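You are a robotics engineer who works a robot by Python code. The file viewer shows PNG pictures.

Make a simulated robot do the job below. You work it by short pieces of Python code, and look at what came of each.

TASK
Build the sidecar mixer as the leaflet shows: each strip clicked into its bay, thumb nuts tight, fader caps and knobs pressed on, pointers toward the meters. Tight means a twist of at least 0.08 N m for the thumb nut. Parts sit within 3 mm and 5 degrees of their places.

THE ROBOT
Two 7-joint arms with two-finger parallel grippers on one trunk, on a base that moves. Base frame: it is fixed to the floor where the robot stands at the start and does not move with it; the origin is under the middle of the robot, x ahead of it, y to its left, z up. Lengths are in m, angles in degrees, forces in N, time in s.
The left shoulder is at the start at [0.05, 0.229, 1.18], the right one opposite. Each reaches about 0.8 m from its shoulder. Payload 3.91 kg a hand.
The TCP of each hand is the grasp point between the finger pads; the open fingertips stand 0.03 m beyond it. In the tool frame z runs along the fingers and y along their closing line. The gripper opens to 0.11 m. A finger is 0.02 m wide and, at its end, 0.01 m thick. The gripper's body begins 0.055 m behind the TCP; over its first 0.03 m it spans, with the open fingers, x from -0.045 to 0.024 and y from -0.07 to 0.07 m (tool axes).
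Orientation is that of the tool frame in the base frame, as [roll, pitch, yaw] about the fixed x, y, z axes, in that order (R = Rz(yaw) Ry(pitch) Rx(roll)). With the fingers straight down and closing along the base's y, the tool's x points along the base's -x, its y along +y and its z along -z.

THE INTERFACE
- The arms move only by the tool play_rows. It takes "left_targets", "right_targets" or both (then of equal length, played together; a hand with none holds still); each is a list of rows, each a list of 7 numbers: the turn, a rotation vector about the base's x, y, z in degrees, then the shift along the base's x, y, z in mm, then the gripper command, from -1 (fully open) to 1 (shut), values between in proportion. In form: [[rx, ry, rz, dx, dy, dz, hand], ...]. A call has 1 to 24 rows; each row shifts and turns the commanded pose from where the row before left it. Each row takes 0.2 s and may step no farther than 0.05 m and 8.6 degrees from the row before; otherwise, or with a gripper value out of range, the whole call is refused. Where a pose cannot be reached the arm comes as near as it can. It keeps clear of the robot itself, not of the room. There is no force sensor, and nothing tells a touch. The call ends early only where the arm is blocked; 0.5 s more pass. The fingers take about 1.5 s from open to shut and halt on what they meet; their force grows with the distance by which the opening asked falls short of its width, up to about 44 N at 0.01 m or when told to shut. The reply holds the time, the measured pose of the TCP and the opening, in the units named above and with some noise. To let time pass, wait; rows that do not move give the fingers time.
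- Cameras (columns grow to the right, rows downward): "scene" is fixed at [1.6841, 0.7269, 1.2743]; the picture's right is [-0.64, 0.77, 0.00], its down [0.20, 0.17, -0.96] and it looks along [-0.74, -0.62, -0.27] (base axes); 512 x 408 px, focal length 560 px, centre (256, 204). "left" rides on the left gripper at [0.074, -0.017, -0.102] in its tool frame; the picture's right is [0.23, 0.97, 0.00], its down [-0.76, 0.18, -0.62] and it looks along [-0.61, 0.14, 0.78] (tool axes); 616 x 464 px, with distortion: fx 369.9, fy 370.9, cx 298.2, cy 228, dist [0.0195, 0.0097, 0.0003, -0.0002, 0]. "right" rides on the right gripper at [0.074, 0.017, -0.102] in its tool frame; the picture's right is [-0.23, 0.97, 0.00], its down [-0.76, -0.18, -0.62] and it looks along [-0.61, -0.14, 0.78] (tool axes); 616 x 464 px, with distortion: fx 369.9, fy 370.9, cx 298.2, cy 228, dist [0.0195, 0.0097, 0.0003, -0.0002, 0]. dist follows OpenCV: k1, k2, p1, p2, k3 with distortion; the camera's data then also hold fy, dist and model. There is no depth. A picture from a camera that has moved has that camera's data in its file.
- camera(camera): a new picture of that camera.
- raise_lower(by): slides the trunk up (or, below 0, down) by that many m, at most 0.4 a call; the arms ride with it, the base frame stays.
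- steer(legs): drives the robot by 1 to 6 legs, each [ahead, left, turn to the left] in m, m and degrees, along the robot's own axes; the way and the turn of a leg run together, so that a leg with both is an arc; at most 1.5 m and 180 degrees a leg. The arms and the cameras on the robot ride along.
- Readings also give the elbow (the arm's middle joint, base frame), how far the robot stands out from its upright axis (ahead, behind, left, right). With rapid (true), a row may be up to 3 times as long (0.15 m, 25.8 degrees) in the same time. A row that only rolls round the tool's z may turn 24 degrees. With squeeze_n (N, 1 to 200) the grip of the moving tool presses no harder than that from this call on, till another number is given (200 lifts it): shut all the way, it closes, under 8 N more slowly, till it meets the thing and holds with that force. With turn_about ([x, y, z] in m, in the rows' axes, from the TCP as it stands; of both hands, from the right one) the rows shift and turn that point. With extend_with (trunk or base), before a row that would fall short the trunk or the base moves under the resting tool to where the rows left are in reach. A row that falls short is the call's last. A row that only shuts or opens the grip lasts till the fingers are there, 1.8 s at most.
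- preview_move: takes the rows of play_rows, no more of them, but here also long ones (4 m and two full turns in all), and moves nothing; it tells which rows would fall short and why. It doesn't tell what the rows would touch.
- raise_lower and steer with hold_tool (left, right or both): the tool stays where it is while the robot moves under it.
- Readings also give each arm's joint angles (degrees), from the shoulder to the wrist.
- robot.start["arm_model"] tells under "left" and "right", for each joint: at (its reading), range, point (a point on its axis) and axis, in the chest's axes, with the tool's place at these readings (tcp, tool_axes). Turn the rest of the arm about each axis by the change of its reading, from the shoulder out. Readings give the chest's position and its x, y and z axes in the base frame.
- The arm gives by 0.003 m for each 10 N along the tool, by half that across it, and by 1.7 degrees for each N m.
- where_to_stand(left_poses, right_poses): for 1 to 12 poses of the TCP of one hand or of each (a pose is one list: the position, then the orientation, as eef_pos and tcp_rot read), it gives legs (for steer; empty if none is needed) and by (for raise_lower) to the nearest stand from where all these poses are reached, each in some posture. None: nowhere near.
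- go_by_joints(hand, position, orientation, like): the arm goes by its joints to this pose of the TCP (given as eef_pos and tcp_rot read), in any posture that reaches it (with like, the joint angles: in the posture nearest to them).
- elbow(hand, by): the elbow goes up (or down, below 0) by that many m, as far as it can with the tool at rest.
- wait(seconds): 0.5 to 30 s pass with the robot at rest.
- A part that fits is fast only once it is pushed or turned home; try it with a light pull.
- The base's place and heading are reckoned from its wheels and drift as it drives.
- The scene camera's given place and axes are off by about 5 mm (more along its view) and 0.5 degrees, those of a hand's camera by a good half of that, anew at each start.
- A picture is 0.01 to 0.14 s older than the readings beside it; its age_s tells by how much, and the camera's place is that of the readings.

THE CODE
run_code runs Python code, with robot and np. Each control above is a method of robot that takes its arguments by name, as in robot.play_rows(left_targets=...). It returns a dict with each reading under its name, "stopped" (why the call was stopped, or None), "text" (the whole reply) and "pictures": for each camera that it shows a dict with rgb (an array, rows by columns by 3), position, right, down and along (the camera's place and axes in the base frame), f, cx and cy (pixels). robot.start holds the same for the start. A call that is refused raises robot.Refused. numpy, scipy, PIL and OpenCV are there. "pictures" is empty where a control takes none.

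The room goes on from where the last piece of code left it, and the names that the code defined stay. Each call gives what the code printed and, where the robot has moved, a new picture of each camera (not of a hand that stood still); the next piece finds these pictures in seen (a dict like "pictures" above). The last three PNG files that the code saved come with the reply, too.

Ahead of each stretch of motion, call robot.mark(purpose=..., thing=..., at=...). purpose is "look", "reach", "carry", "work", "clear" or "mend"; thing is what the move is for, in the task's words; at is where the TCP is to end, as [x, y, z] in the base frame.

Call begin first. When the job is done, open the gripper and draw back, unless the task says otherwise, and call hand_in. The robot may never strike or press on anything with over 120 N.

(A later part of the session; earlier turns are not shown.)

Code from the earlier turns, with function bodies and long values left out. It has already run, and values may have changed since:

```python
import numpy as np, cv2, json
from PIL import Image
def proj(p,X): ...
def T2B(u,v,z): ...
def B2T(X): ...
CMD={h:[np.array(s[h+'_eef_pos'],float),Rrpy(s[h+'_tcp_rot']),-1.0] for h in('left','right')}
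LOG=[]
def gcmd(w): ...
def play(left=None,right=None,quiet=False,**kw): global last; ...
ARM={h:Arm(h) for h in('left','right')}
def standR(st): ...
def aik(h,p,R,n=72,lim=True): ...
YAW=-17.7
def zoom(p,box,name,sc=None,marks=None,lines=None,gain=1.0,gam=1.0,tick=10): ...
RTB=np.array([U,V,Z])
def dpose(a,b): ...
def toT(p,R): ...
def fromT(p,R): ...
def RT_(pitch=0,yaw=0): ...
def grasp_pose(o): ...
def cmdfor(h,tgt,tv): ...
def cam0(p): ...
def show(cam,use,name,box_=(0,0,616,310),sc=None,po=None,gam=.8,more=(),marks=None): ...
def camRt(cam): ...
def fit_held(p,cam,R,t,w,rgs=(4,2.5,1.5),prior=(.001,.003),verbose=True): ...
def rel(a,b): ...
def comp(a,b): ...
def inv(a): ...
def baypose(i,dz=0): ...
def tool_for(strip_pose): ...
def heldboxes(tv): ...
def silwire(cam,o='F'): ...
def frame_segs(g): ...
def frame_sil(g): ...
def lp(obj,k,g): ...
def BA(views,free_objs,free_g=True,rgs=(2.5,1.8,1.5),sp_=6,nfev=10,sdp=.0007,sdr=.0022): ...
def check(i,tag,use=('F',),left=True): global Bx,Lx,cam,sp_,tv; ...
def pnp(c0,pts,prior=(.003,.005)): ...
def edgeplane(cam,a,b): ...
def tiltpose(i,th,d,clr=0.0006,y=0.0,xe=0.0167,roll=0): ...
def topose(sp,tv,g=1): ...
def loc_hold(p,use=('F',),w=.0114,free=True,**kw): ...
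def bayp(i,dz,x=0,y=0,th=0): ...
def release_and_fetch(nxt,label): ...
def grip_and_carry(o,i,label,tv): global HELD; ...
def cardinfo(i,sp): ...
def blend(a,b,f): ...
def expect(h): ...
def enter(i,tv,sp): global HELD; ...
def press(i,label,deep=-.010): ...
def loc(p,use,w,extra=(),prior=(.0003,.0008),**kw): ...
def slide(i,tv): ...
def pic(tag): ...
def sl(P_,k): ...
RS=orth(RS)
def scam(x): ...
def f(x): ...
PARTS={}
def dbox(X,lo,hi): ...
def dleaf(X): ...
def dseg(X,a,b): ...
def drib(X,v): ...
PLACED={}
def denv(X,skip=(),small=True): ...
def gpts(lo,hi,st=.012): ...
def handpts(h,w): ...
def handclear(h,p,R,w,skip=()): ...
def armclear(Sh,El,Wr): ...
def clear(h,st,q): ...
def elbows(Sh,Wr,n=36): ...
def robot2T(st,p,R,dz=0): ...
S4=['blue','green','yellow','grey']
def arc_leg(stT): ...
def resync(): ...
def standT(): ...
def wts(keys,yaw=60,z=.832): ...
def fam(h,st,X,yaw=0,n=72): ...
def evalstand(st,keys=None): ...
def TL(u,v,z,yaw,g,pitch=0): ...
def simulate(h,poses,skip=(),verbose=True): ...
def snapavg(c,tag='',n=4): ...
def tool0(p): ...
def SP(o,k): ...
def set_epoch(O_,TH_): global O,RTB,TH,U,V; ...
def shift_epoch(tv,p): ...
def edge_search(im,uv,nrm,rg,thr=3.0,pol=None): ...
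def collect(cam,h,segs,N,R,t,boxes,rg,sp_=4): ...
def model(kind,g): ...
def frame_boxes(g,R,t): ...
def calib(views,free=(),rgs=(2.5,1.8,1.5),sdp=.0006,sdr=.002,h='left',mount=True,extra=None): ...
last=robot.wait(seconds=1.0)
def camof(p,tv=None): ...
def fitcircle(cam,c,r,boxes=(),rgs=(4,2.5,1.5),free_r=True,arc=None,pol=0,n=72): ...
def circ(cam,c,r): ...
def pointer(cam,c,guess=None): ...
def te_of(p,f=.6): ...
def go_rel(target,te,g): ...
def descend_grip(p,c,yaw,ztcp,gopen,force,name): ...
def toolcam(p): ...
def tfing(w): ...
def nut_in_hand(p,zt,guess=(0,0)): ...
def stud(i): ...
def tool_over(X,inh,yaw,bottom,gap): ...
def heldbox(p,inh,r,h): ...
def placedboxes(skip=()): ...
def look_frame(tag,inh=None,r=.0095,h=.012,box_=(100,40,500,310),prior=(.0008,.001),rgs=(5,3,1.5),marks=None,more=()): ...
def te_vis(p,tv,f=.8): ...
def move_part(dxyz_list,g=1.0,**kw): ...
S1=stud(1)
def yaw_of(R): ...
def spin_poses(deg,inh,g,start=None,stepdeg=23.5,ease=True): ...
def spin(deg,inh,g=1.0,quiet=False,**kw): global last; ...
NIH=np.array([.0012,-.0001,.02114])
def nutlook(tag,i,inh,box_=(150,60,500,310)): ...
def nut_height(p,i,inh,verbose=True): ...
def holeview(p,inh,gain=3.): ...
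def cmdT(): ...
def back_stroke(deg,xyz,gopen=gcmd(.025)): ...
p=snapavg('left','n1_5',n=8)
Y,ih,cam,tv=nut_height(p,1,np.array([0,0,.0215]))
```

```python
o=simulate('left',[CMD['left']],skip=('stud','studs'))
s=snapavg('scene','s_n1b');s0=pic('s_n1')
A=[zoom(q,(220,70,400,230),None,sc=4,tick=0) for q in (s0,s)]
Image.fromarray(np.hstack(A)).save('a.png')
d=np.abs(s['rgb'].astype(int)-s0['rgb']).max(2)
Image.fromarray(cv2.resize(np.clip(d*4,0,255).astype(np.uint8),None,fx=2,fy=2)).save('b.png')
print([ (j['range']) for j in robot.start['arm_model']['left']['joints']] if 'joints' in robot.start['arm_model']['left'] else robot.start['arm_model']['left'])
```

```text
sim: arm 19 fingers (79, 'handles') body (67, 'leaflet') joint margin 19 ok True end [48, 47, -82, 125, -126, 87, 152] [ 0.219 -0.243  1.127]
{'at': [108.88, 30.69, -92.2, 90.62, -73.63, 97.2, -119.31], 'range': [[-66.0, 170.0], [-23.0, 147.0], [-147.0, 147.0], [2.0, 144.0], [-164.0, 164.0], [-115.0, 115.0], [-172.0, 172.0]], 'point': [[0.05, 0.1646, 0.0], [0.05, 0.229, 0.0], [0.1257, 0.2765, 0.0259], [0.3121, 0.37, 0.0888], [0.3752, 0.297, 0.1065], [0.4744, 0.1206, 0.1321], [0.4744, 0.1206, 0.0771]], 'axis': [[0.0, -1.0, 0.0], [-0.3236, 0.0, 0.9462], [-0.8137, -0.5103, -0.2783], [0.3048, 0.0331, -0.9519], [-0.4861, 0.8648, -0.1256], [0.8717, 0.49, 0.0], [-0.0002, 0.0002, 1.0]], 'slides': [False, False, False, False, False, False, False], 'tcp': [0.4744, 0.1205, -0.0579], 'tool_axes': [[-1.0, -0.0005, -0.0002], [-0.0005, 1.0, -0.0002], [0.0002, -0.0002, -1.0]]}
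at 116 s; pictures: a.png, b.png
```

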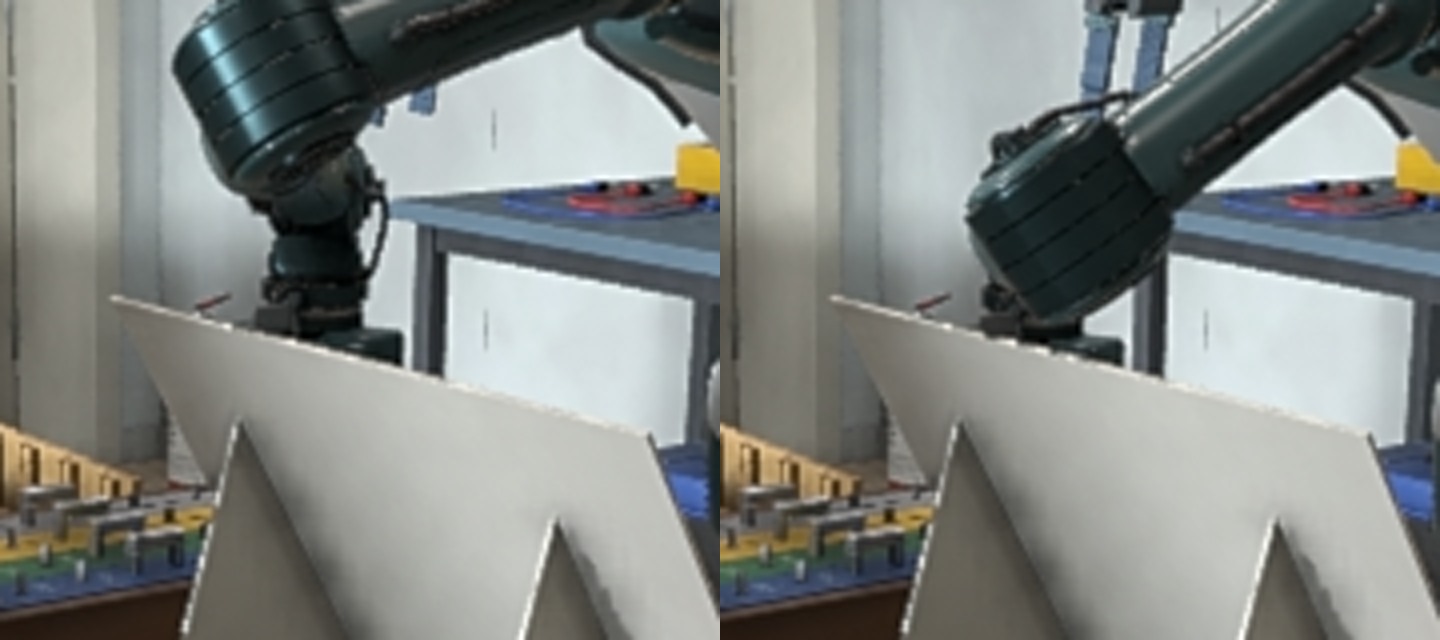

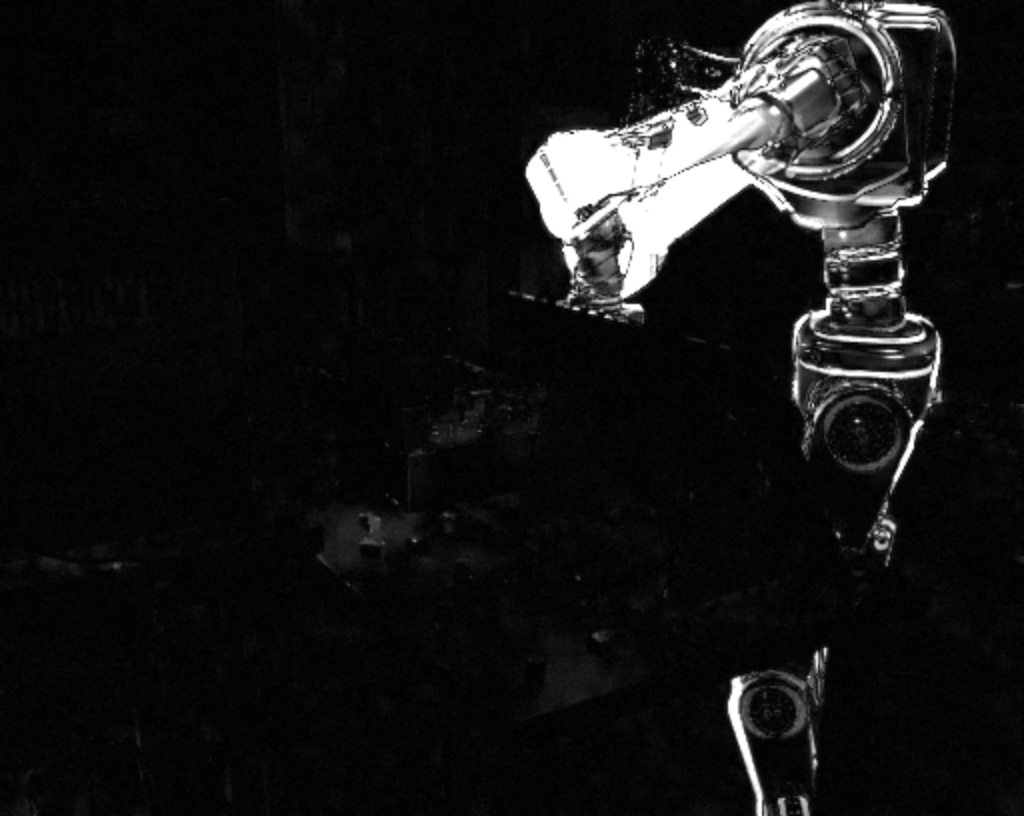

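```python
print(last['chest position'])
def fwd_stroke(deg,force=20):
    p0,R0,_=CMD['left'];ps,rows,a=spin_poses(-deg,[0,0,0],1.0)
    play(left=[(p0,R0,1.0)]+ps,squeeze_n=force)
def nutcheck(tag,i,g=(0.0003,0,.021),prev=()):
    p=snapavg('left',tag,n=6)
    Y,ih,cam,tv=nut_height(p,i,np.array(g));print('vis-cmd',dpose(tv,p['cmdT']),'chest',last['chest position'])
    a=zoom(cam,(230,120,370,230),None,sc=6,gam=.7,tick=0)
    b=np.hstack([cv2.resize(holeview(pic(t),g),(330,330)) for t in list(prev)+[tag]])
    W=max(a.shape[1],b.shape[1]);pad=lambda x:np.pad(x,((0,0),(0,W-x.shape[1]),(0,0)))
    Image.fromarray(np.vstack([pad(a),pad(b)])).save('a.png');return p,Y,ih,tv
fwd_stroke(320)
p,Y,ih,tv=nutcheck('n1_6',1,prev=['n1_2','n1_4'])
```

```text
[0.2515, 0.1194, 1.2761]
left t 119.8 pos [ 0.5019 -0.1137  0.91  ] T [ 0.0508 -0.4913  0.9093] err mm [-1.5  0.7 -0.9] deg [-0.07 -0.07 -0.14] open 0.0165 q [90.4, 37.6, -129.4, 124.4, -114.4, 58.4, -150.8] elbowT [ 0.245 -0.332  1.264] stop None
n1_6 nut top above plate 14.93 miss -0.38 r 8.62 in hand [ 0.06 -0.12 20.73] tcp above plate 35.66
vis-cmd [-0.7   0.47 -0.34  0.02  0.23 -0.06] chest [0.25, 0.1208, 1.2764]
at 120 s; pictures: scene, left, a.png
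```

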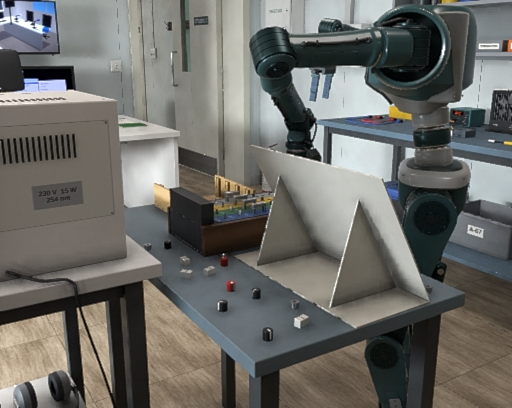

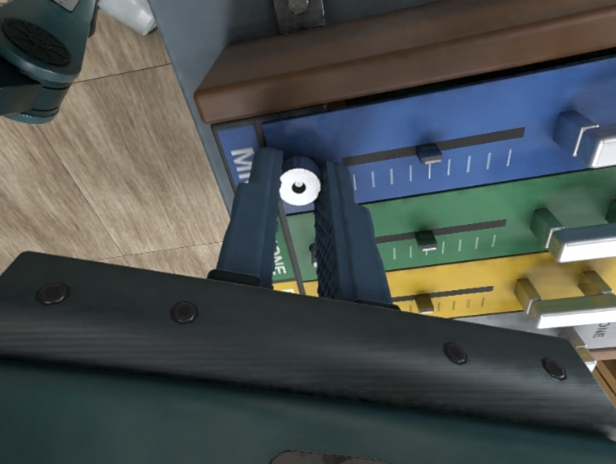

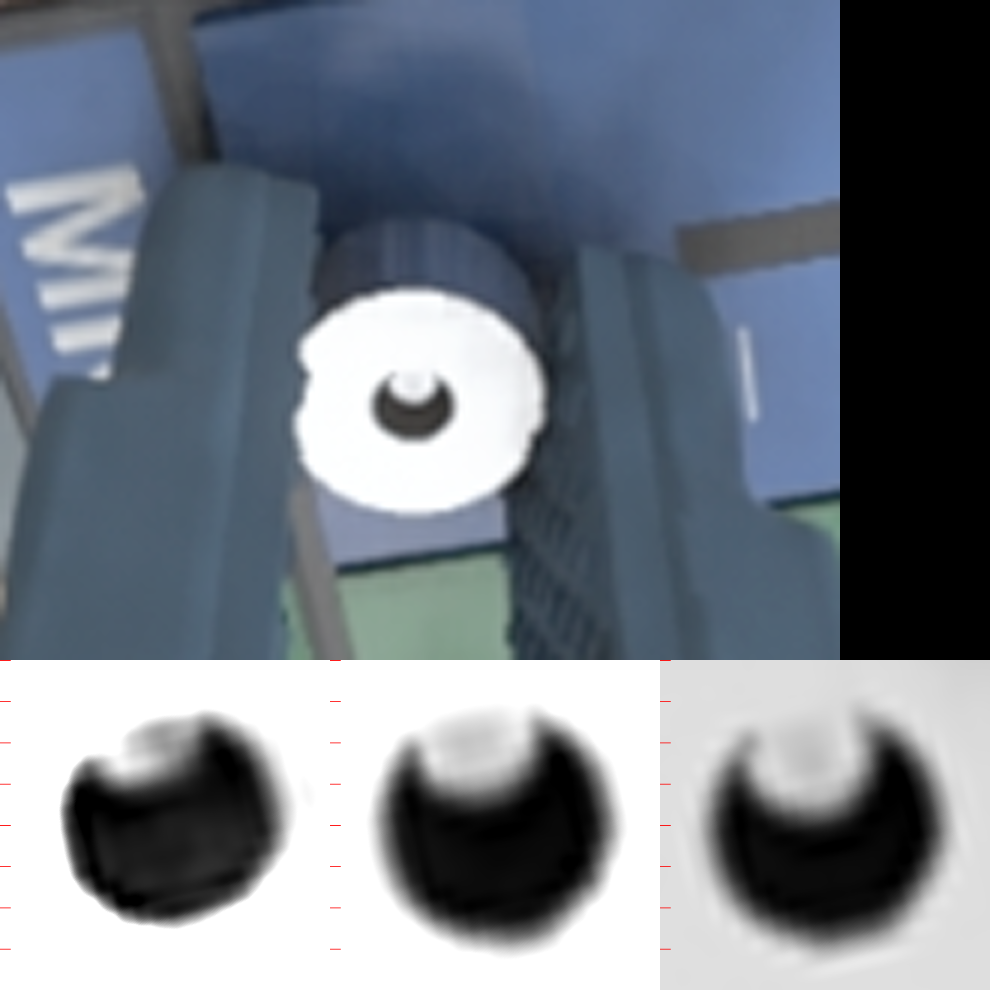

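```python
ps,rows,a=spin_poses(325,[0,0,0],gcmd(.025))
o=simulate('left',ps,skip=('stud','studs'))
for x,q in zip(o,ps): print(round(yaw_of(toT(*q[:2])[1])),x[2],x[6],x[7])
for L in LOG[-8:]: print(L['time'],L['chest position'],L['left_joint angles'],B2T(L['left_elbow']).round(3))
```

```text
sim: arm 20 fingers (68, 'handles') body (63, 'leaflet') joint margin 16 ok True end [48, 47, -81, 124, -126, 87, 156] [ 0.217 -0.241  1.126]
-103 108 [89, 39, -128, 124, -115, 60, -140] [ 0.245 -0.324  1.259]
-80 103 [86, 41, -124, 124, -115, 62, -119] [ 0.246 -0.315  1.248]
-57 97 [83, 42, -121, 124, -116, 65, -97] [ 0.247 -0.307  1.236]
-34 92 [80, 43, -117, 124, -117, 67, -75] [ 0.247 -0.299  1.226]
-11 87 [77, 44, -114, 124, -118, 69, -53] [ 0.246 -0.292  1.216]
13 81 [74, 45, -111, 124, -119, 71, -31] [ 0.245 -0.286  1.206]
36 75 [71, 46, -107, 124, -119, 73, -9] [ 0.243 -0.279  1.196]
59 69 [68, 46, -104, 124, -120, 75, 13] [ 0.241 -0.274  1.186]
82 63 [65, 47, -100, 124, -121, 77, 36] [ 0.238 -0.268  1.177]
106 56 [62, 47, -97, 124, -122, 79, 58] [ 0.235 -0.263  1.168]
129 48 [59, 47, -94, 124, -123, 81, 80] [ 0.232 -0.258  1.159]
152 39 [56, 47, -90, 124, -123, 83, 102] [ 0.228 -0.253  1.15 ]
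175 31 [53, 47, -86, 124, -124, 84, 124] [ 0.224 -0.248  1.14 ]
-162 23 [49, 47, -83, 124, -125, 86, 146] [ 0.22  -0.243  1.131]
-150 20 [48, 47, -81, 124, -126, 87, 156] [ 0.217 -0.241  1.126]
105.5 [0.252, 0.1199, 1.2833] [69.0, 46.3, -103.7, 125.6, -119.3, 76.4, 158.0] [ 0.243 -0.275  1.198]
106.6 [0.2521, 0.1203, 1.2833] [67.9, 45.4, -103.9, 123.8, -119.9, 75.7, 158.0] [ 0.241 -0.28   1.19 ]
107.1 [0.252, 0.1201, 1.2833] [67.4, 45.4, -104.1, 123.5, -120.7, 75.2, 158.1] [ 0.243 -0.278  1.19 ]
107.6 [0.2512, 0.1221, 1.2844] [67.3, 45.4, -104.1, 123.4, -120.8, 75.1, 157.9] [ 0.243 -0.278  1.19 ]
109.8 [0.251, 0.12, 1.2774] [87.8, 39.2, -126.5, 124.1, -114.9, 60.6, -14.5] [ 0.246 -0.326  1.256]
111.5 [0.2508, 0.1199, 1.2776] [90.9, 36.8, -130.4, 123.8, -114.0, 57.2, -152.5] [ 0.242 -0.335  1.267]
115.6 [0.2515, 0.1194, 1.2761] [48.3, 46.6, -81.5, 124.4, -125.8, 87.7, 152.1] [ 0.219 -0.244  1.127]
119.8 [0.25, 0.1208, 1.2764] [90.4, 37.6, -129.4, 124.4, -114.4, 58.4, -150.8] [ 0.245 -0.332  1.264]
at 120 s; pictures: none, as the robot has not moved
```

```python
def yawnow(): 
    return YAW
YAW=-115.0
def cycle(i,top,y_hi,y_lo,force=20,off=(.0005,-.0004),minclear=27):
    """open, roll back to y_hi, regrip (nut top 'top' m above the plate), screw down to y_lo"""
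    global YAW
    S=stud(i);gopen=gcmd(.025);p0,R0,_=CMD['left'];p1=T2B(S[0]+off[0],S[1]+off[1],.8742+top+.0205-.0002)
    ps,_,_=spin_poses(y_hi-YAW,[0,0,0],gopen);back=[(p0,R0,gopen),(p1,R0,gopen)]+[(p1,R,gopen) for _,R,_ in ps]
    ps,_,_=spin_poses(y_lo-y_hi,[0,0,0],1.0,start=back[-1]);fwd=[(p1,back[-1][1],1.0)]+ps
    o=simulate('left',back,skip=('stud','studs'),verbose=False)
    assert min(x[2] for x in o)>=minclear and min(x[4][0] for x in o)>15,(min(x[2] for x in o),min(x[4] for x in o))
    play(left=back,quiet=True);assert not last['stopped']
    e=B2T(last['left_elbow'])
    play(left=fwd,squeeze_n=force,quiet=True);YAW=y_lo
    print('t',last['time'],'low elbow',e.round(3),'q',last['left_joint angles'],'open',last['left_opening'],last['stopped'])
print(yaw_of(cmdT()[1]))
top=.0149
for k in range(3):
    cycle(1,top,175,-130)
    p,Y,ih,tv=nutcheck('n1_%d'%(7+k),1,prev=['n1_4','n1_6'])
    t2=Y[2]-.8742
    if top-t2<.0003: break
    top=t2
```

```text
-114.99999999999997
t 127.6 low elbow [ 0.224 -0.249  1.137] q [92.1, 36.5, -131.8, 124.4, -114.2, 56.3, -164.8] open 0.0159 None
n1_7 nut top above plate 14.43 miss -0.44 r 8.63 in hand [-0.19 -0.11 20.59] tcp above plate 35.01
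vis-cmd [-0.52  0.67 -0.19  0.01  0.44 -0.13] chest [0.2521, 0.1192, 1.2774]
t 135.6 low elbow [ 0.223 -0.25   1.135] q [92.2, 36.1, -131.8, 124.2, -113.9, 56.5, -164.8] open 0.0163 None
n1_8 nut top above plate 13.74 miss -0.45 r 8.65 in hand [-0.24 -0.15 20.83] tcp above plate 34.57
vis-cmd [-0.52  0.59 -0.16  0.27  0.28 -0.18] chest [0.2516, 0.1203, 1.2769]
t 143.5 low elbow [ 0.224 -0.249  1.139] q [92.9, 36.0, -132.3, 124.4, -113.5, 56.0, -164.7] open 0.0166 None
n1_9 nut top above plate 13.36 miss -0.52 r 8.65 in hand [ 0.17 -0.17 20.16] tcp above plate 33.52
vis-cmd [-0.82  0.32 -0.52  0.22  0.34 -0.09] chest [0.2519, 0.1198, 1.2731]
at 143 s; pictures: scene, left, a.png
```

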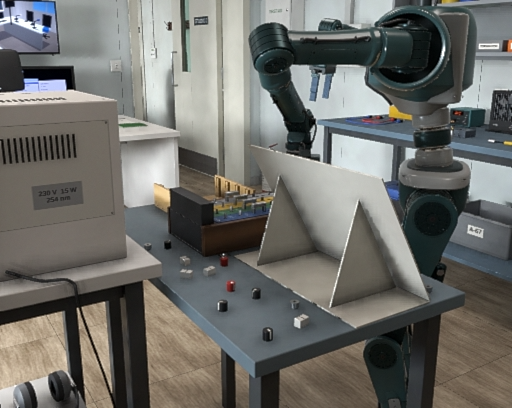

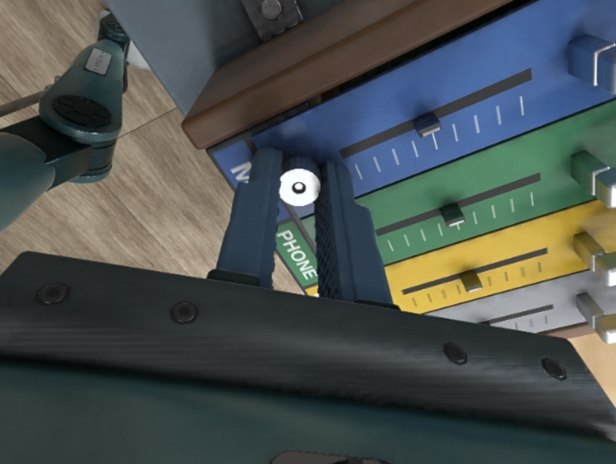

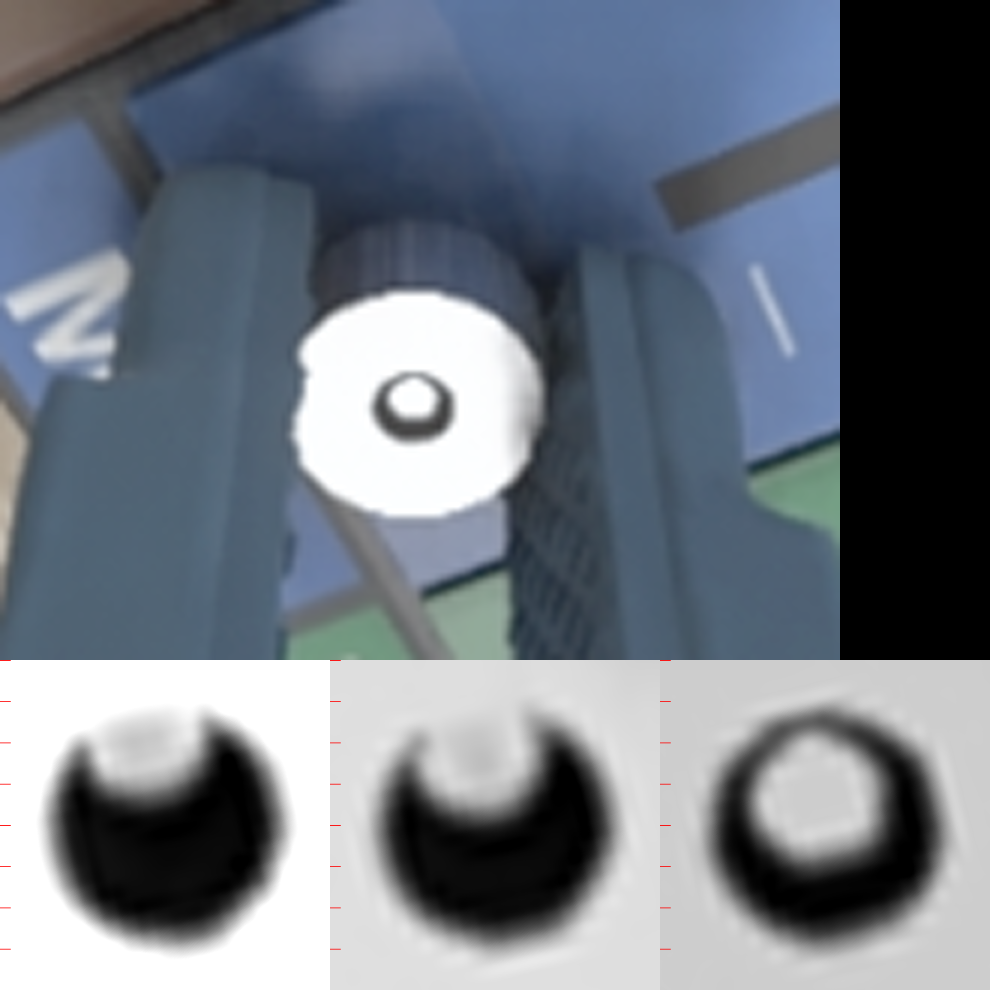

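```python
def stud_depth(p,g=(0.0002,-.0001,.0205),d0=.0015,verbose=True):
    tc=toolcam(p);bx=tfing(p['w'])
    c,r,n_,e=fitcircle(tc,np.array(g),.0086,boxes=bx,rgs=(4,2,1.5),pol=0)
    # stud's top disc: its rim on the side away from the camera
    best=None
    for d in np.arange(-.001,.006,.0001):
        a=np.linspace(-1.1,1.1,15);v=c[:2]-tc['position'][:2];a0=np.arctan2(v[1],v[0]);D=np.c_[np.cos(a+a0),np.sin(a+a0),0*a]
        val=[]
        for rr in (RS-.0003,RS+.0003):
            uv=proj(tc,c+[0,0,d]+D*rr).astype(np.float32);val.append(cv2.remap(p['rgb'].astype(np.float32).mean(2),uv[None,:,0],uv[None,:,1],cv2.INTER_CUBIC).mean())
        s=val[0]-val[1]
        if best is None or s>best[0]: best=(s,d)
    if verbose: print(p['tag'],'stud depth %.2f'%(best[1]*1000),'contrast %.0f'%best[0])
    return best[1]
RS=.00165
for t in ['n1_2','n1_4','n1_5','n1_6','n1_7','n1_8','n1_9']: stud_depth(pic(t),g=(0.0012,-.0001,.0211) if t=='n1_2' else (0.0002,-.0001,.0205))
Image.fromarray(np.hstack([cv2.resize(holeview(pic(t),(0.0002,-.0001,.0205)),(300,300)) for t in ['n1_4','n1_6','n1_7','n1_8','n1_9']])).save('a.png')
```

```text
n1_2 stud depth 4.60 contrast 29
n1_4 stud depth 4.00 contrast 114
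n1_5 stud depth 3.90 contrast 82
n1_6 stud depth 3.20 contrast 141
n1_7 stud depth 2.50 contrast 149
n1_8 stud depth 1.90 contrast 145
n1_9 stud depth 1.50 contrast 142
at 143 s; pictures: a.png
```

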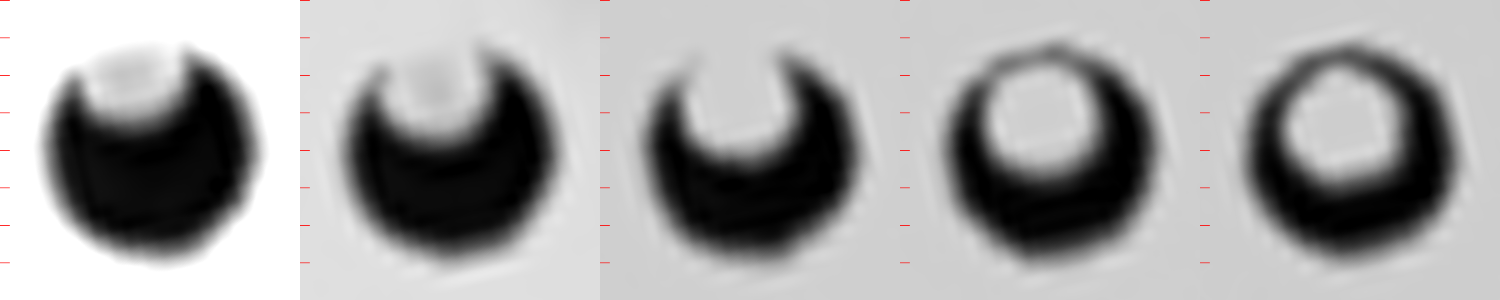

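```python
def visyaw(p,inh=(0,0,.0205)):
    p['occ']=heldbox(p,inh,.0095,.012)+placedboxes()
    cam,tv=loc(p,['F']+S4,p['w'],extra=p['occ'],prior=(.0008,.001),rgs=(5,3,1.5),verbose=False);return dpose(tv,p['cmdT'])
pa=snapavg('left','n1_9c',n=8);print('closed',visyaw(pa),last['left_joint angles'])
p0,R0,_=CMD['left'];play(left=[(p0,R0,gcmd(.025))],quiet=True)
pb=snapavg('left','n1_9o',n=8);print('open  ',visyaw(pb),last['left_joint angles'])
stud_depth(pb)
```

```text
closed [-0.82  0.32 -0.52  0.21  0.34 -0.09] [92.9, 36.0, -132.3, 124.4, -113.5, 56.0, -164.7]
open   [-0.53  0.33 -0.47  0.2   0.51 -0.25] [92.9, 36.0, -132.3, 124.4, -113.5, 56.0, -164.8]
n1_9o stud depth 1.60 contrast 142
at 144 s; pictures: scene, left
```

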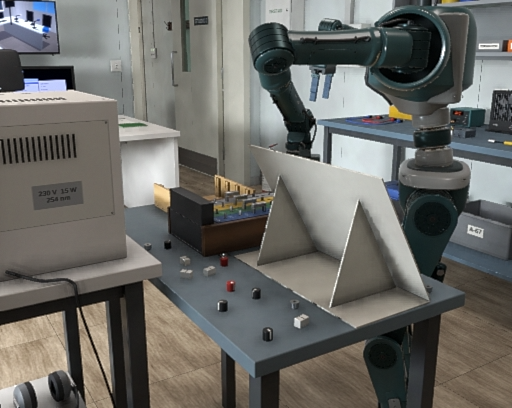

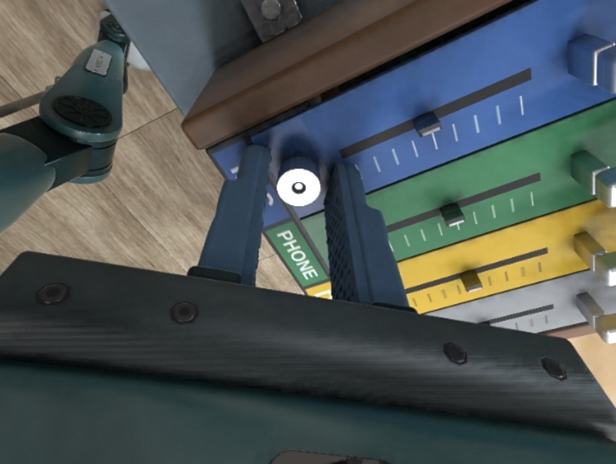

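```python
def cycle(i,top,y_hi,y_lo,force=20,off=(.0005,-.0004),minclear=27,opened=False,h=.0205):
    """open, roll back to y_hi, regrip (nut top 'top' m above the plate), screw down to y_lo"""
    global YAW
    S=stud(i);gopen=gcmd(.025);p0,R0,_=CMD['left'];p1=T2B(S[0]+off[0],S[1]+off[1],.8742+top+h-.0002)
    ps,_,_=spin_poses(y_hi-YAW,[0,0,0],gopen);back=([] if opened else [(p0,R0,gopen)])+[(p1,R0,gopen)]+[(p1,R,gopen) for _,R,_ in ps]
    ps,_,_=spin_poses(y_lo-y_hi,[0,0,0],1.0,start=back[-1]);fwd=[(p1,back[-1][1],1.0)]+ps
    o=simulate('left',back,skip=('stud','studs'),verbose=False)
    assert min(x[2] for x in o)>=minclear and min(x[4][0] for x in o)>15,(min(x[2] for x in o),min(x[4] for x in o))
    play(left=back,quiet=True);assert not last['stopped']
    e=B2T(last['left_elbow'])
    play(left=fwd,squeeze_n=force,quiet=True);YAW=y_lo
    print('t',last['time'],'low elbow',e.round(3),'q',last['left_joint angles'],'open',last['left_opening'],last['stopped'])
cycle(1,.0136,165,45,force=35,opened=True)
p,Y,ih,tv=nutcheck('n1_10',1,prev=['n1_8','n1_9']);stud_depth(p)
p0,R0,_=CMD['left'];play(left=[(p0,R0,gcmd(.03))],quiet=True)
pb=snapavg('left','n1_10o',n=8);print('open  ',visyaw(pb),last['left_joint angles']);stud_depth(pb);nut_height(pb,1,np.array([0,0,.0205]))
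zoom(pb,(230,120,370,230),'b.png',sc=7,gam=.7,tick=0);
```

```text
t 149.7 low elbow [ 0.224 -0.25   1.138] q [69.4, 45.5, -105.7, 124.1, -120.1, 74.2, 0.7] open 0.0158 None
n1_10 nut top above plate 13.14 miss 0.43 r 8.62 in hand [-1.55 -0.05 21.27] tcp above plate 34.41
vis-cmd [-1.95 -0.42  0.51 -0.05  0.11  0.21] chest [0.2518, 0.1207, 1.2757]
n1_10 stud depth 1.30 contrast 38
open   [-2.01 -0.35  0.56 -0.11  0.16  0.12] [69.3, 45.6, -105.7, 124.1, -120.1, 74.2, 0.6]
n1_10o stud depth 1.30 contrast 46
n1_10o nut top above plate 13.19 miss 0.45 r 8.63 in hand [-1.57 -0.12 21.27] tcp above plate 34.46
at 150 s; pictures: scene, left, a.png, b.png
```

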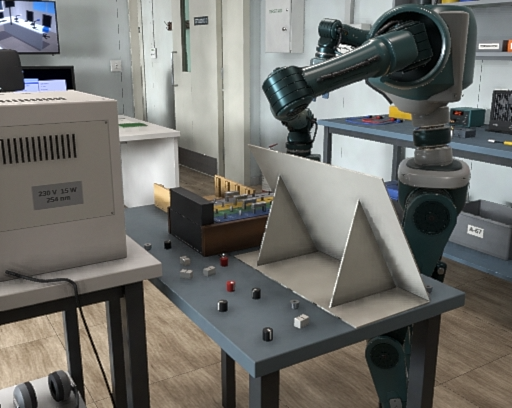

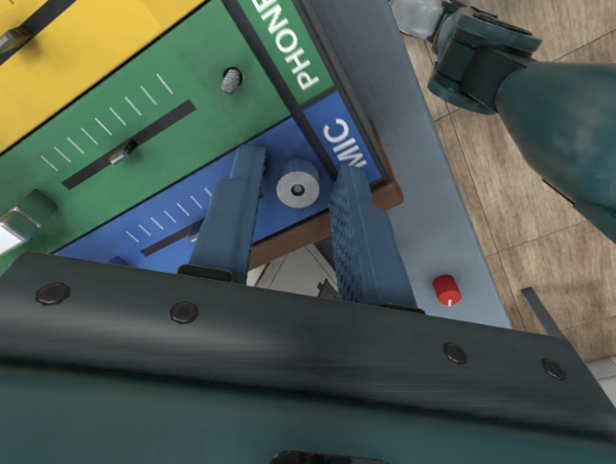

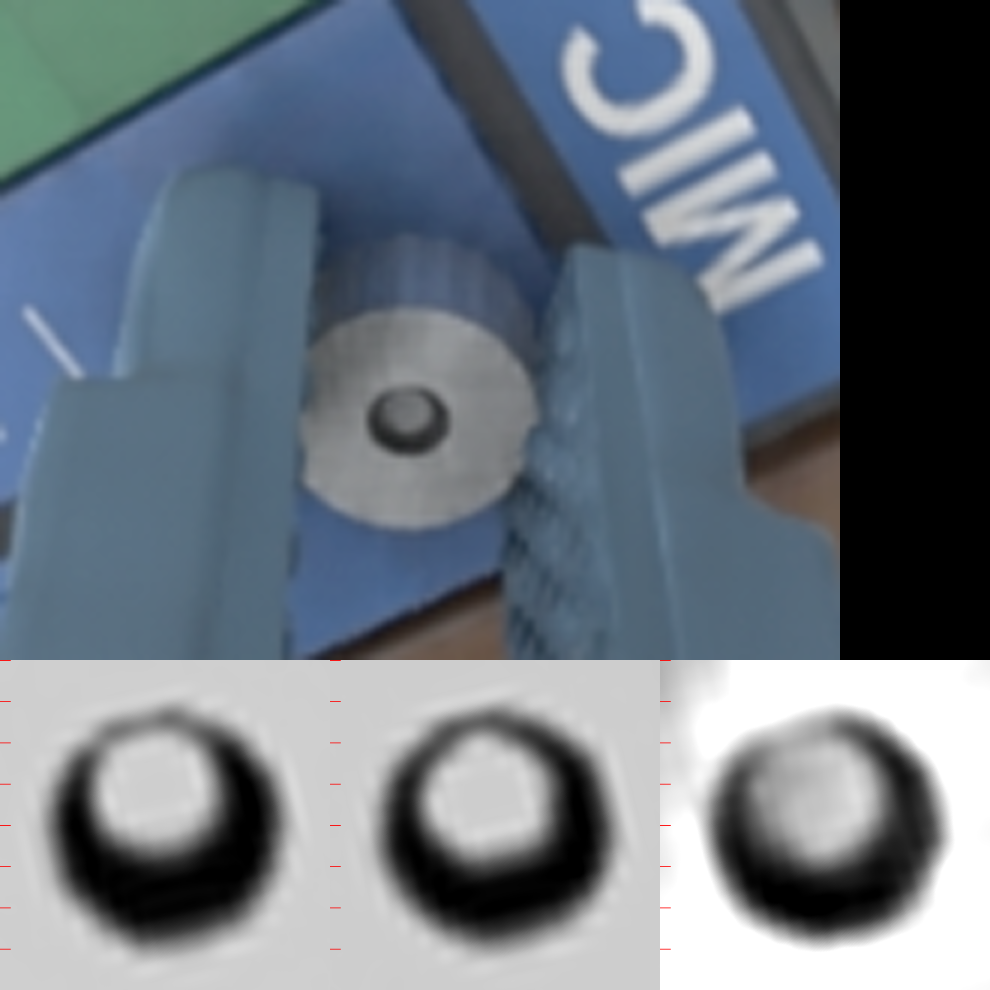

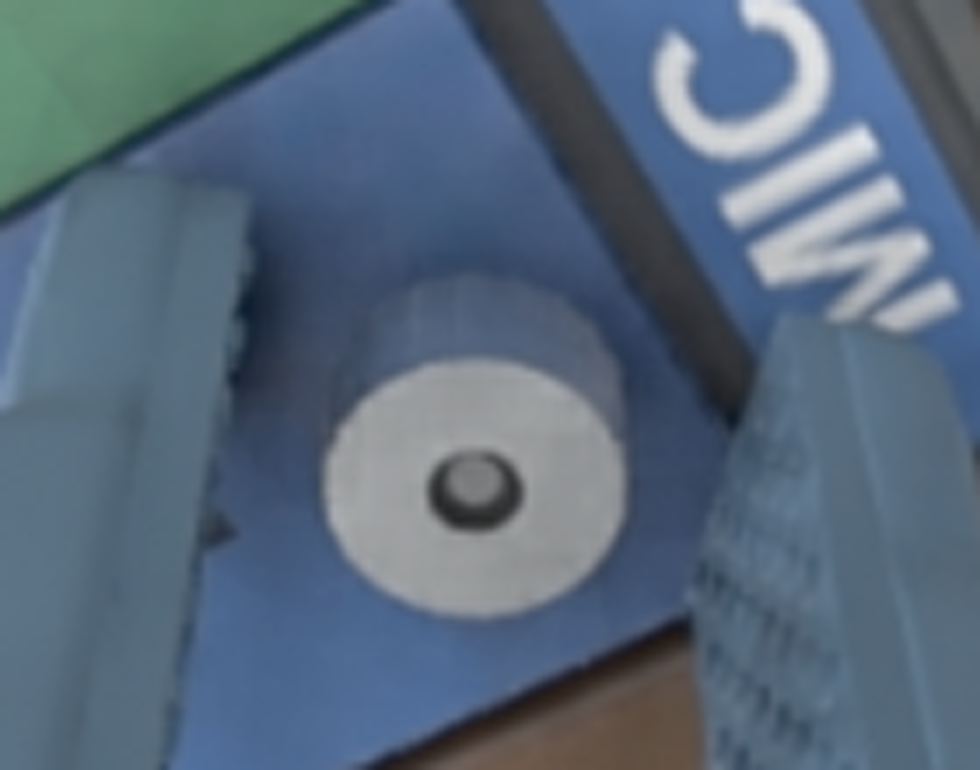

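```python
def nut_side(p,i):
    Y,ih,cam,tv=nut_height(p,i,np.array([-.0005,0,.0205]),verbose=False)
    d=cam['position'][:2]-Y[:2];a0=np.arctan2(d[1],d[0]);a=a0+np.radians(np.arange(-60,60.1,.5));zs=np.arange(.002,-.017,-.00005)
    A_,Z_=np.meshgrid(a,zs);X=np.c_[Y[0]+.00862*np.cos(A_.ravel()),Y[1]+.00862*np.sin(A_.ravel()),Y[2]+Z_.ravel()]
    uv=proj(cam,X).astype(np.float32).reshape(*A_.shape,2);im=cv2.remap(p['rgb'].astype(np.float32),uv[...,0],uv[...,1],cv2.INTER_CUBIC)
    prof=im[:,60:181].mean(1);g=np.linalg.norm(np.gradient(prof,axis=0),axis=1);k=zs<-.008
    zb=zs[k][np.argmax(g[k])];print(p['tag'],'top %.2f'%((Y[2]-.8742)*1000),'side height %.2f'%(-zb*1000),'gap %.2f'%((Y[2]-.8742+zb)*1000))
    s=im[70:];s=(s-s.mean((0,1)))/s.std((0,1)).mean()*50+128;im[70:]=s
    o=np.clip(im,0,255).astype(np.uint8).copy()
    for t in range(0,17,1): r=int((.002+t*.001)/.00005);cv2.line(o,(0,r),(6 if t%4 else 14,r),(255,0,0),1)
    return o
Image.fromarray(np.hstack([nut_side(pic(t),1) for t in ['n1_5','n1_6','n1_8','n1_9','n1_9o','n1_10o']])).save('a.png')
```

```text
n1_5 top 15.14 side height 10.15 gap 4.99
n1_6 top 14.94 side height 9.95 gap 4.99
n1_8 top 13.74 side height 10.00 gap 3.74
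n1_9 top 13.36 side height 9.95 gap 3.41
n1_9o top 13.23 side height 10.25 gap 2.98
n1_10o top 13.19 side height 10.05 gap 3.14
at 150 s; pictures: a.png
```

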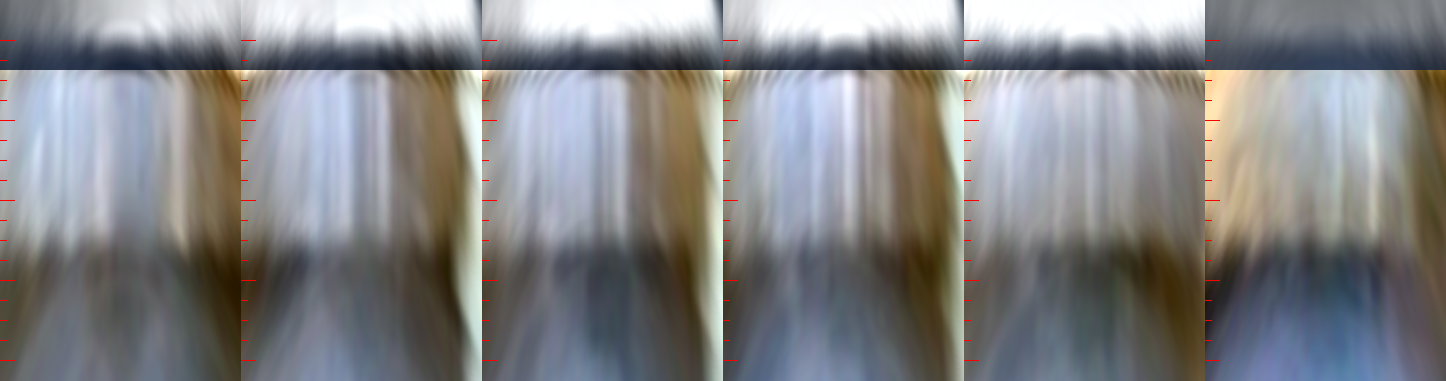

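```python
p0,R0,_=CMD['left'];p1=p0+RTB.T@np.array([.0007,.0003,-.0004]);ps,_,_=spin_poses(-175,[0,0,0],1.0,start=(p1,R0,1.0))
play(left=[(p1,R0,gcmd(.024)),(p1,R0,1.0)]+ps,squeeze_n=35);YAW=-130
p,Y,ih,tv=nutcheck('n1_11',1,prev=['n1_8','n1_9']);stud_depth(p)
p0,R0,_=CMD['left'];play(left=[(p0,R0,gcmd(.03))],quiet=True)
pb=snapavg('left','n1_11o',n=8);print('open  ',visyaw(pb),last['left_joint angles']);stud_depth(pb);nut_height(pb,1,np.array([0,0,.0205]))
Image.fromarray(np.hstack([nut_side(pic(t),1) for t in ['n1_9','n1_9o','n1_11','n1_11o']])).save('b.png')
```

```text
left t 154.0 pos [ 0.5031 -0.1143  0.9073] T [ 0.0522 -0.4915  0.9066] err mm [-1.1 -0.1 -1.1] deg [ 0.05 -0.09 -0.04] open 0.0156 q [92.3, 36.3, -132.1, 124.4, -114.3, 56.1, -164.5] elbowT [ 0.243 -0.336  1.273] stop None
n1_11 nut top above plate 13.36 miss -0.51 r 8.68 in hand [-0.79 -0.15 20.32] tcp above plate 33.68
vis-cmd [-0.94  0.82  0.18  0.07  0.25 -0.08] chest [0.2508, 0.1199, 1.2747]
n1_11 stud depth 1.40 contrast 154
open   [-0.62  0.48  0.96 -0.02  0.45 -0.21] [92.4, 36.3, -132.1, 124.4, -114.2, 56.2, -164.7]
n1_11o stud depth 1.50 contrast 138
n1_11o nut top above plate 13.22 miss -0.30 r 8.67 in hand [-0.61 -0.37 21.24] tcp above plate 34.46
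n1_9 top 13.36 side height 9.95 gap 3.41
n1_9o top 13.23 side height 10.25 gap 2.98
n1_11 top 13.36 side height 10.25 gap 3.11
n1_11o top 13.22 side height 10.00 gap 3.22
at 155 s; pictures: scene, left, a.png, b.png
```

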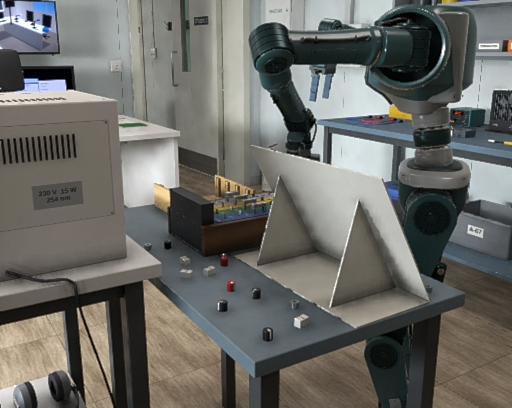

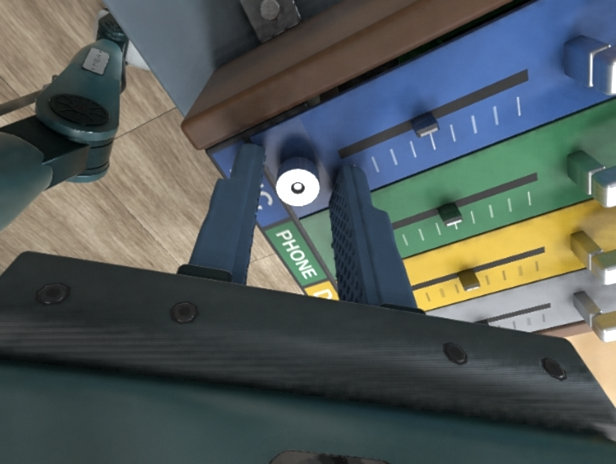

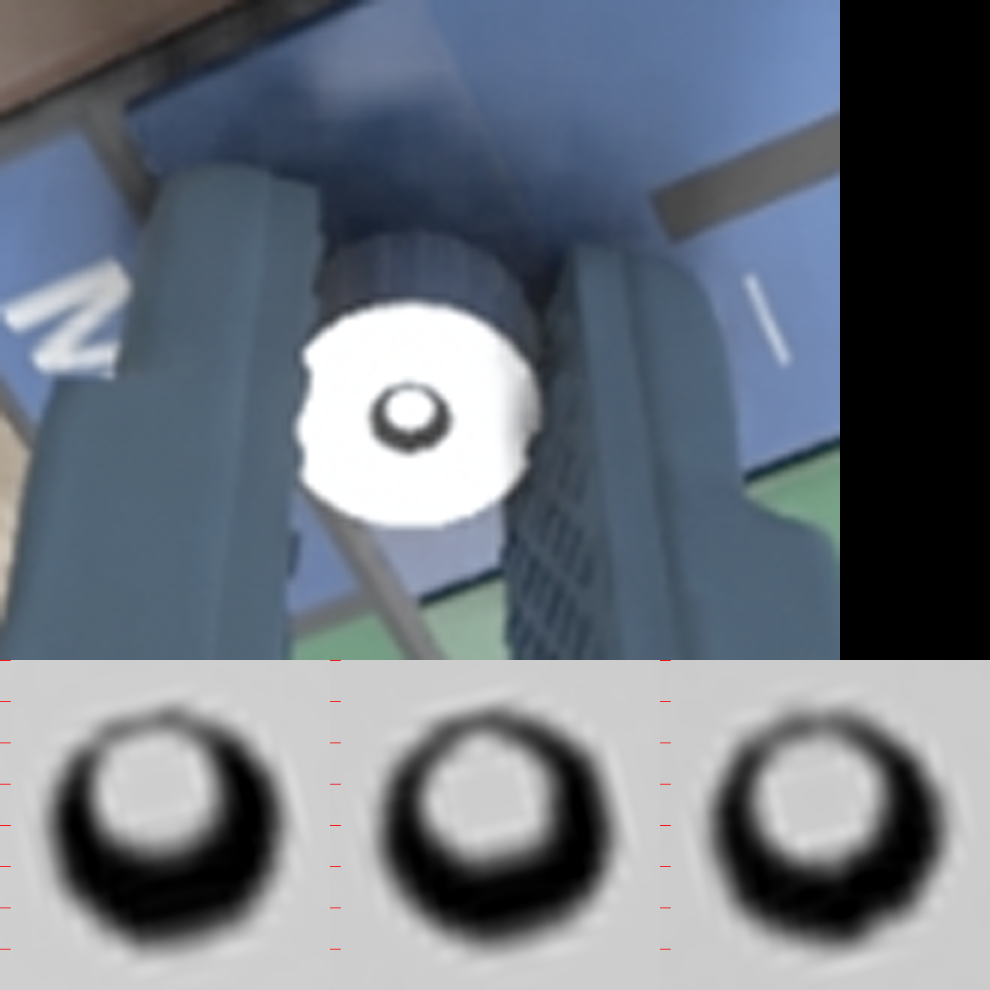

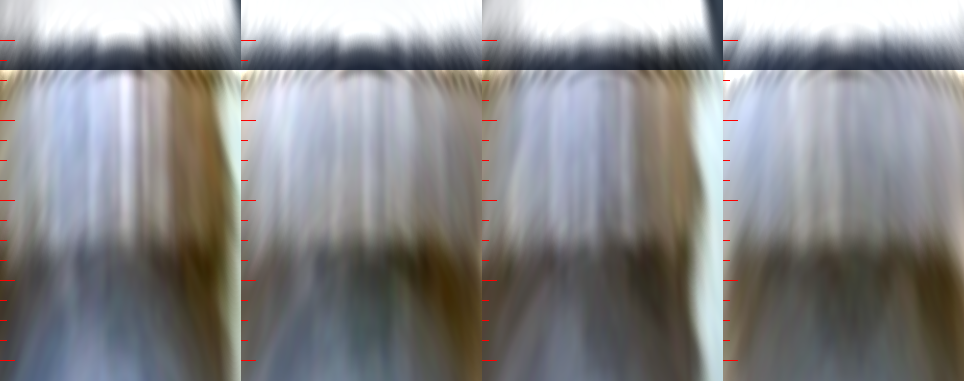

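```python
NH=.013;PLACED['nut1']=np.r_[stud(1)[:2],.8742+.0132];NH
print(PARTS)
def wpsL(pts,g,**kw):
    """pts: (u,v,z,yaw[,pitch]); yaw steps are split so that the turn goes the stated way"""
    out=[];prev=None
    return out
def path(pts,g,yaw0,step=.045,astep=8.2,start=None):
    """rows through pts=(u,v,z,yaw[,g]) with yaw unwrapped from yaw0; corners rounded a little"""
    s=start or CMD['left'];P_=[np.r_[B2T(s[0]),yaw0,s[2]]]+[np.r_[q[:4],q[4] if len(q)>4 else g] for q in pts];P_=np.array(P_)
    seg=np.maximum(np.linalg.norm(np.diff(P_[:,:3],axis=0),axis=1)/step,np.abs(np.diff(P_[:,3]))/astep)+1e-6;cum=np.r_[0,np.cumsum(seg)]
    n=int(np.ceil(cum[-1]+1));w=np.ones(n);w[0]=w[-1]=.5;ss=np.cumsum(w)/w.sum()*cum[-1]
    Q=np.array([np.interp(ss,cum,P_[:,k]) for k in range(5)]).T
    return [TL(*q[:4],q[4]) for q in Q]
c=PARTS['nut_c'];g=gcmd(.03)
for yw in (0,45,90,135,180):
    f=lambda t:-130+(yw+130)*t
    ps=path([(.052,-.492,.93,-130),(.08,-.51,.985,f(.1)),(.30,-.545,.995,f(.45)),(.385,-.47,.985,f(.6)),(.375,-.2,.95,f(.95)),(c[0]-.003,c[1]-.003,.866,yw)],g,-130)
    ps2=ps+[TL(c[0]-.003,c[1]-.003,.8333,yw,g)]
    print(yw,len(ps));o=simulate('left',ps2,skip=('nut_c','nut1'))
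```

```text
{'black_a': array([ 0.3934, -0.5672,  0.8175]), 'nut_a': array([ 0.4372, -0.5874,  0.8118]), 'cap_a': array([ 0.404 , -0.4474,  0.8142]), 'cap_b': array([ 0.4382, -0.3719,  0.8142]), 'cap_c': array([ 0.3888, -0.3596,  0.8142]), 'red_a': array([ 0.335 , -0.3925,  0.8175]), 'red_b': array([ 0.3893, -0.2663,  0.8175]), 'black_b': array([ 0.3646, -0.2056,  0.8175]), 'black_c': array([ 0.4457, -0.1965,  0.8175]), 'nut_c': array([ 0.3344, -0.1237,  0.8118]), 'cap_d': array([ 0.3652, -0.0616,  0.8142]), 'black_d': array([ 0.4435, -0.0526,  0.8175]), 'nut_d': array([ 0.0618, -0.0392,  0.8118]), 'red_c': array([ 0.0504, -0.2305,  0.8175]), 'red_d': array([ 0.0284, -0.3007,  0.8175])}
0 20
sim: arm -2 fingers (26, 'cap_d') body (19, 'leaflet') joint margin -9 ok True end [113, 103, -156, 85, -93, 46, -143] [ 0.147 -0.014  1.232]
45 25
sim: arm -1 fingers (33, 'bridge') body (29, 'rib1') joint margin -9 ok True end [112, 103, -156, 85, -92, 45, -98] [ 0.149 -0.015  1.235]
90 30
sim: arm -1 fingers (33, 'bridge') body (28, 'rib1') joint margin -8 ok True end [111, 102, -155, 85, -92, 45, -53] [ 0.15  -0.016  1.236]
135 35
sim: arm 0 fingers (25, 'cap_d') body (39, 'rib1') joint margin -8 ok True end [110, 102, -155, 85, -91, 44, -8] [ 0.151 -0.017  1.238]
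180 41
sim: arm 0 fingers (26, 'cap_d') body (32, 'rib1') joint margin -8 ok True end [109, 102, -155, 85, -91, 44, 37] [ 0.153 -0.018  1.239]
at 155 s; pictures: none, as the robot has not moved
```

```python
print(standT())
```

```text
(np.float64(-0.2623987746274633), np.float64(-0.35241833445303417), np.float64(-50.641248310102846), 1.2747)
at 155 s; pictures: none, as the robot has not moved
```

```python
def bestclear(st,X,R=None,n=120,mg=6):
    R=RT_(0,90) if R is None else R
    Rs=standR(st);c=np.array([st[0],st[1],st[3]]);Q=aik('left',Rs.T@(np.array(X)-c),Rs.T@R,n)
    r=ARM['left'].rng;Q=Q[(Q[:,5]>0)&(Q[:,2]<30)&(Q[:,0]>-40)&(np.minimum(Q-r[:,0],r[:,1]-Q)[:,:6]>mg).all(1)]
    if not len(Q): return None
    out=[]
    for q in Q:
        P_=np.array([Rs@x+c for x in ARM['left'].fk(q)[2]]);out.append((armclear(P_[1],P_[3],P_[5]),q,P_[3]))
    return out
def ev(st,keys):
    s='%6.3f %6.3f %4.0f %.3f sh %s |'%(*st,(np.array(st[:2])+standR(st)[:2,:2]@[.05,.229]).round(2))
    for k in keys:
        X=np.r_[PARTS[k][:2],.834] if k in PARTS else {'s2':np.r_[stud(2)[:2],.909],'s3':np.r_[stud(3)[:2],.909],'s4':np.r_[stud(4)[:2],.909],'g1':np.r_[SP('blue','gain')[:2],.912],'g4':np.r_[SP('grey','gain')[:2],.912],'l1':np.r_[SP('blue','lev')[:2],.91],'l4':np.r_[SP('grey','lev')[:2],.91]}[k]
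        o=bestclear(st,X,n=60)
        if o is None: s+=' %s --'%k
        else: b=max(o,key=lambda x:x[0]);s+=' %s %.0f(z%.2f)'%(k,b[0]*1000,b[2][2])
    print(s)
K=['nut_c','nut_d','nut_a','s2','s4']
for hd in (-60,-50,-40,-30,-20,-10):
    for v in (-.45,-.35,-.25):
        ev((-.263,v,hd,1.283),K)
```

```text
-0.263 -0.450  -60 1.283 sh [-0.04 -0.38] | nut_c 28(z1.29) nut_d 80(z1.22) nut_a 68(z1.20) s2 108(z1.26) s4 171(z1.29)
-0.263 -0.350  -60 1.283 sh [-0.04 -0.28] | nut_c 32(z1.31) nut_d -- nut_a -- s2 129(z1.29) s4 185(z1.32)
-0.263 -0.250  -60 1.283 sh [-0.04 -0.18] | nut_c 32(z1.30) nut_d 88(z1.27) nut_a -- s2 148(z1.32) s4 181(z1.30)
-0.263 -0.450  -50 1.283 sh [-0.06 -0.34] | nut_c 21(z1.29) nut_d 100(z1.28) nut_a 54(z1.17) s2 125(z1.29) s4 185(z1.32)
-0.263 -0.350  -50 1.283 sh [-0.06 -0.24] | nut_c 18(z1.28) nut_d 100(z1.30) nut_a -- s2 144(z1.31) s4 194(z1.33)
-0.263 -0.250  -50 1.283 sh [-0.06 -0.14] | nut_c 20(z1.26) nut_d -- nut_a -- s2 159(z1.32) s4 188(z1.29)
-0.263 -0.450  -40 1.283 sh [-0.08 -0.31] | nut_c 7(z1.26) nut_d 100(z1.31) nut_a -- s2 132(z1.29) s4 185(z1.32)
-0.263 -0.350  -40 1.283 sh [-0.08 -0.21] | nut_c 9(z1.25) nut_d -- nut_a -- s2 158(z1.33) s4 193(z1.31)
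-0.263 -0.250  -40 1.283 sh [-0.08 -0.11] | nut_c 19(z1.26) nut_d -- nut_a -- s2 162(z1.31) s4 176(z1.25)
-0.263 -0.450  -30 1.283 sh [-0.11 -0.28] | nut_c 1(z1.25) nut_d 100(z1.30) nut_a -- s2 150(z1.32) s4 199(z1.33)
-0.263 -0.350  -30 1.283 sh [-0.11 -0.18] | nut_c 7(z1.25) nut_d 100(z1.28) nut_a -- s2 162(z1.33) s4 194(z1.30)
-0.263 -0.250  -30 1.283 sh [-0.11 -0.08] | nut_c 12(z1.24) nut_d 100(z1.24) nut_a -- s2 161(z1.28) s4 --
-0.263 -0.450  -20 1.283 sh [-0.14 -0.25] | nut_c -4(z1.24) nut_d 100(z1.29) nut_a -- s2 165(z1.34) s4 199(z1.32)
-0.263 -0.350  -20 1.283 sh [-0.14 -0.15] | nut_c 2(z1.24) nut_d 100(z1.25) nut_a -- s2 168(z1.32) s4 152(z1.19)
-0.263 -0.250  -20 1.283 sh [-0.14 -0.05] | nut_c 5(z1.24) nut_d 100(z1.23) nut_a -- s2 148(z1.17) s4 --
-0.263 -0.450  -10 1.283 sh [-0.17 -0.23] | nut_c -14(z1.21) nut_d 100(z1.26) nut_a -- s2 172(z1.33) s4 179(z1.27)
-0.263 -0.350  -10 1.283 sh [-0.17 -0.13] | nut_c -10(z1.22) nut_d 100(z1.26) nut_a -- s2 157(z1.25) s4 --
-0.263 -0.250  -10 1.283 sh [-0.17 -0.03] | nut_c -7(z1.22) nut_d 100(z1.21) nut_a -- s2 -- s4 --
at 155 s; pictures: none, as the robot has not moved
```

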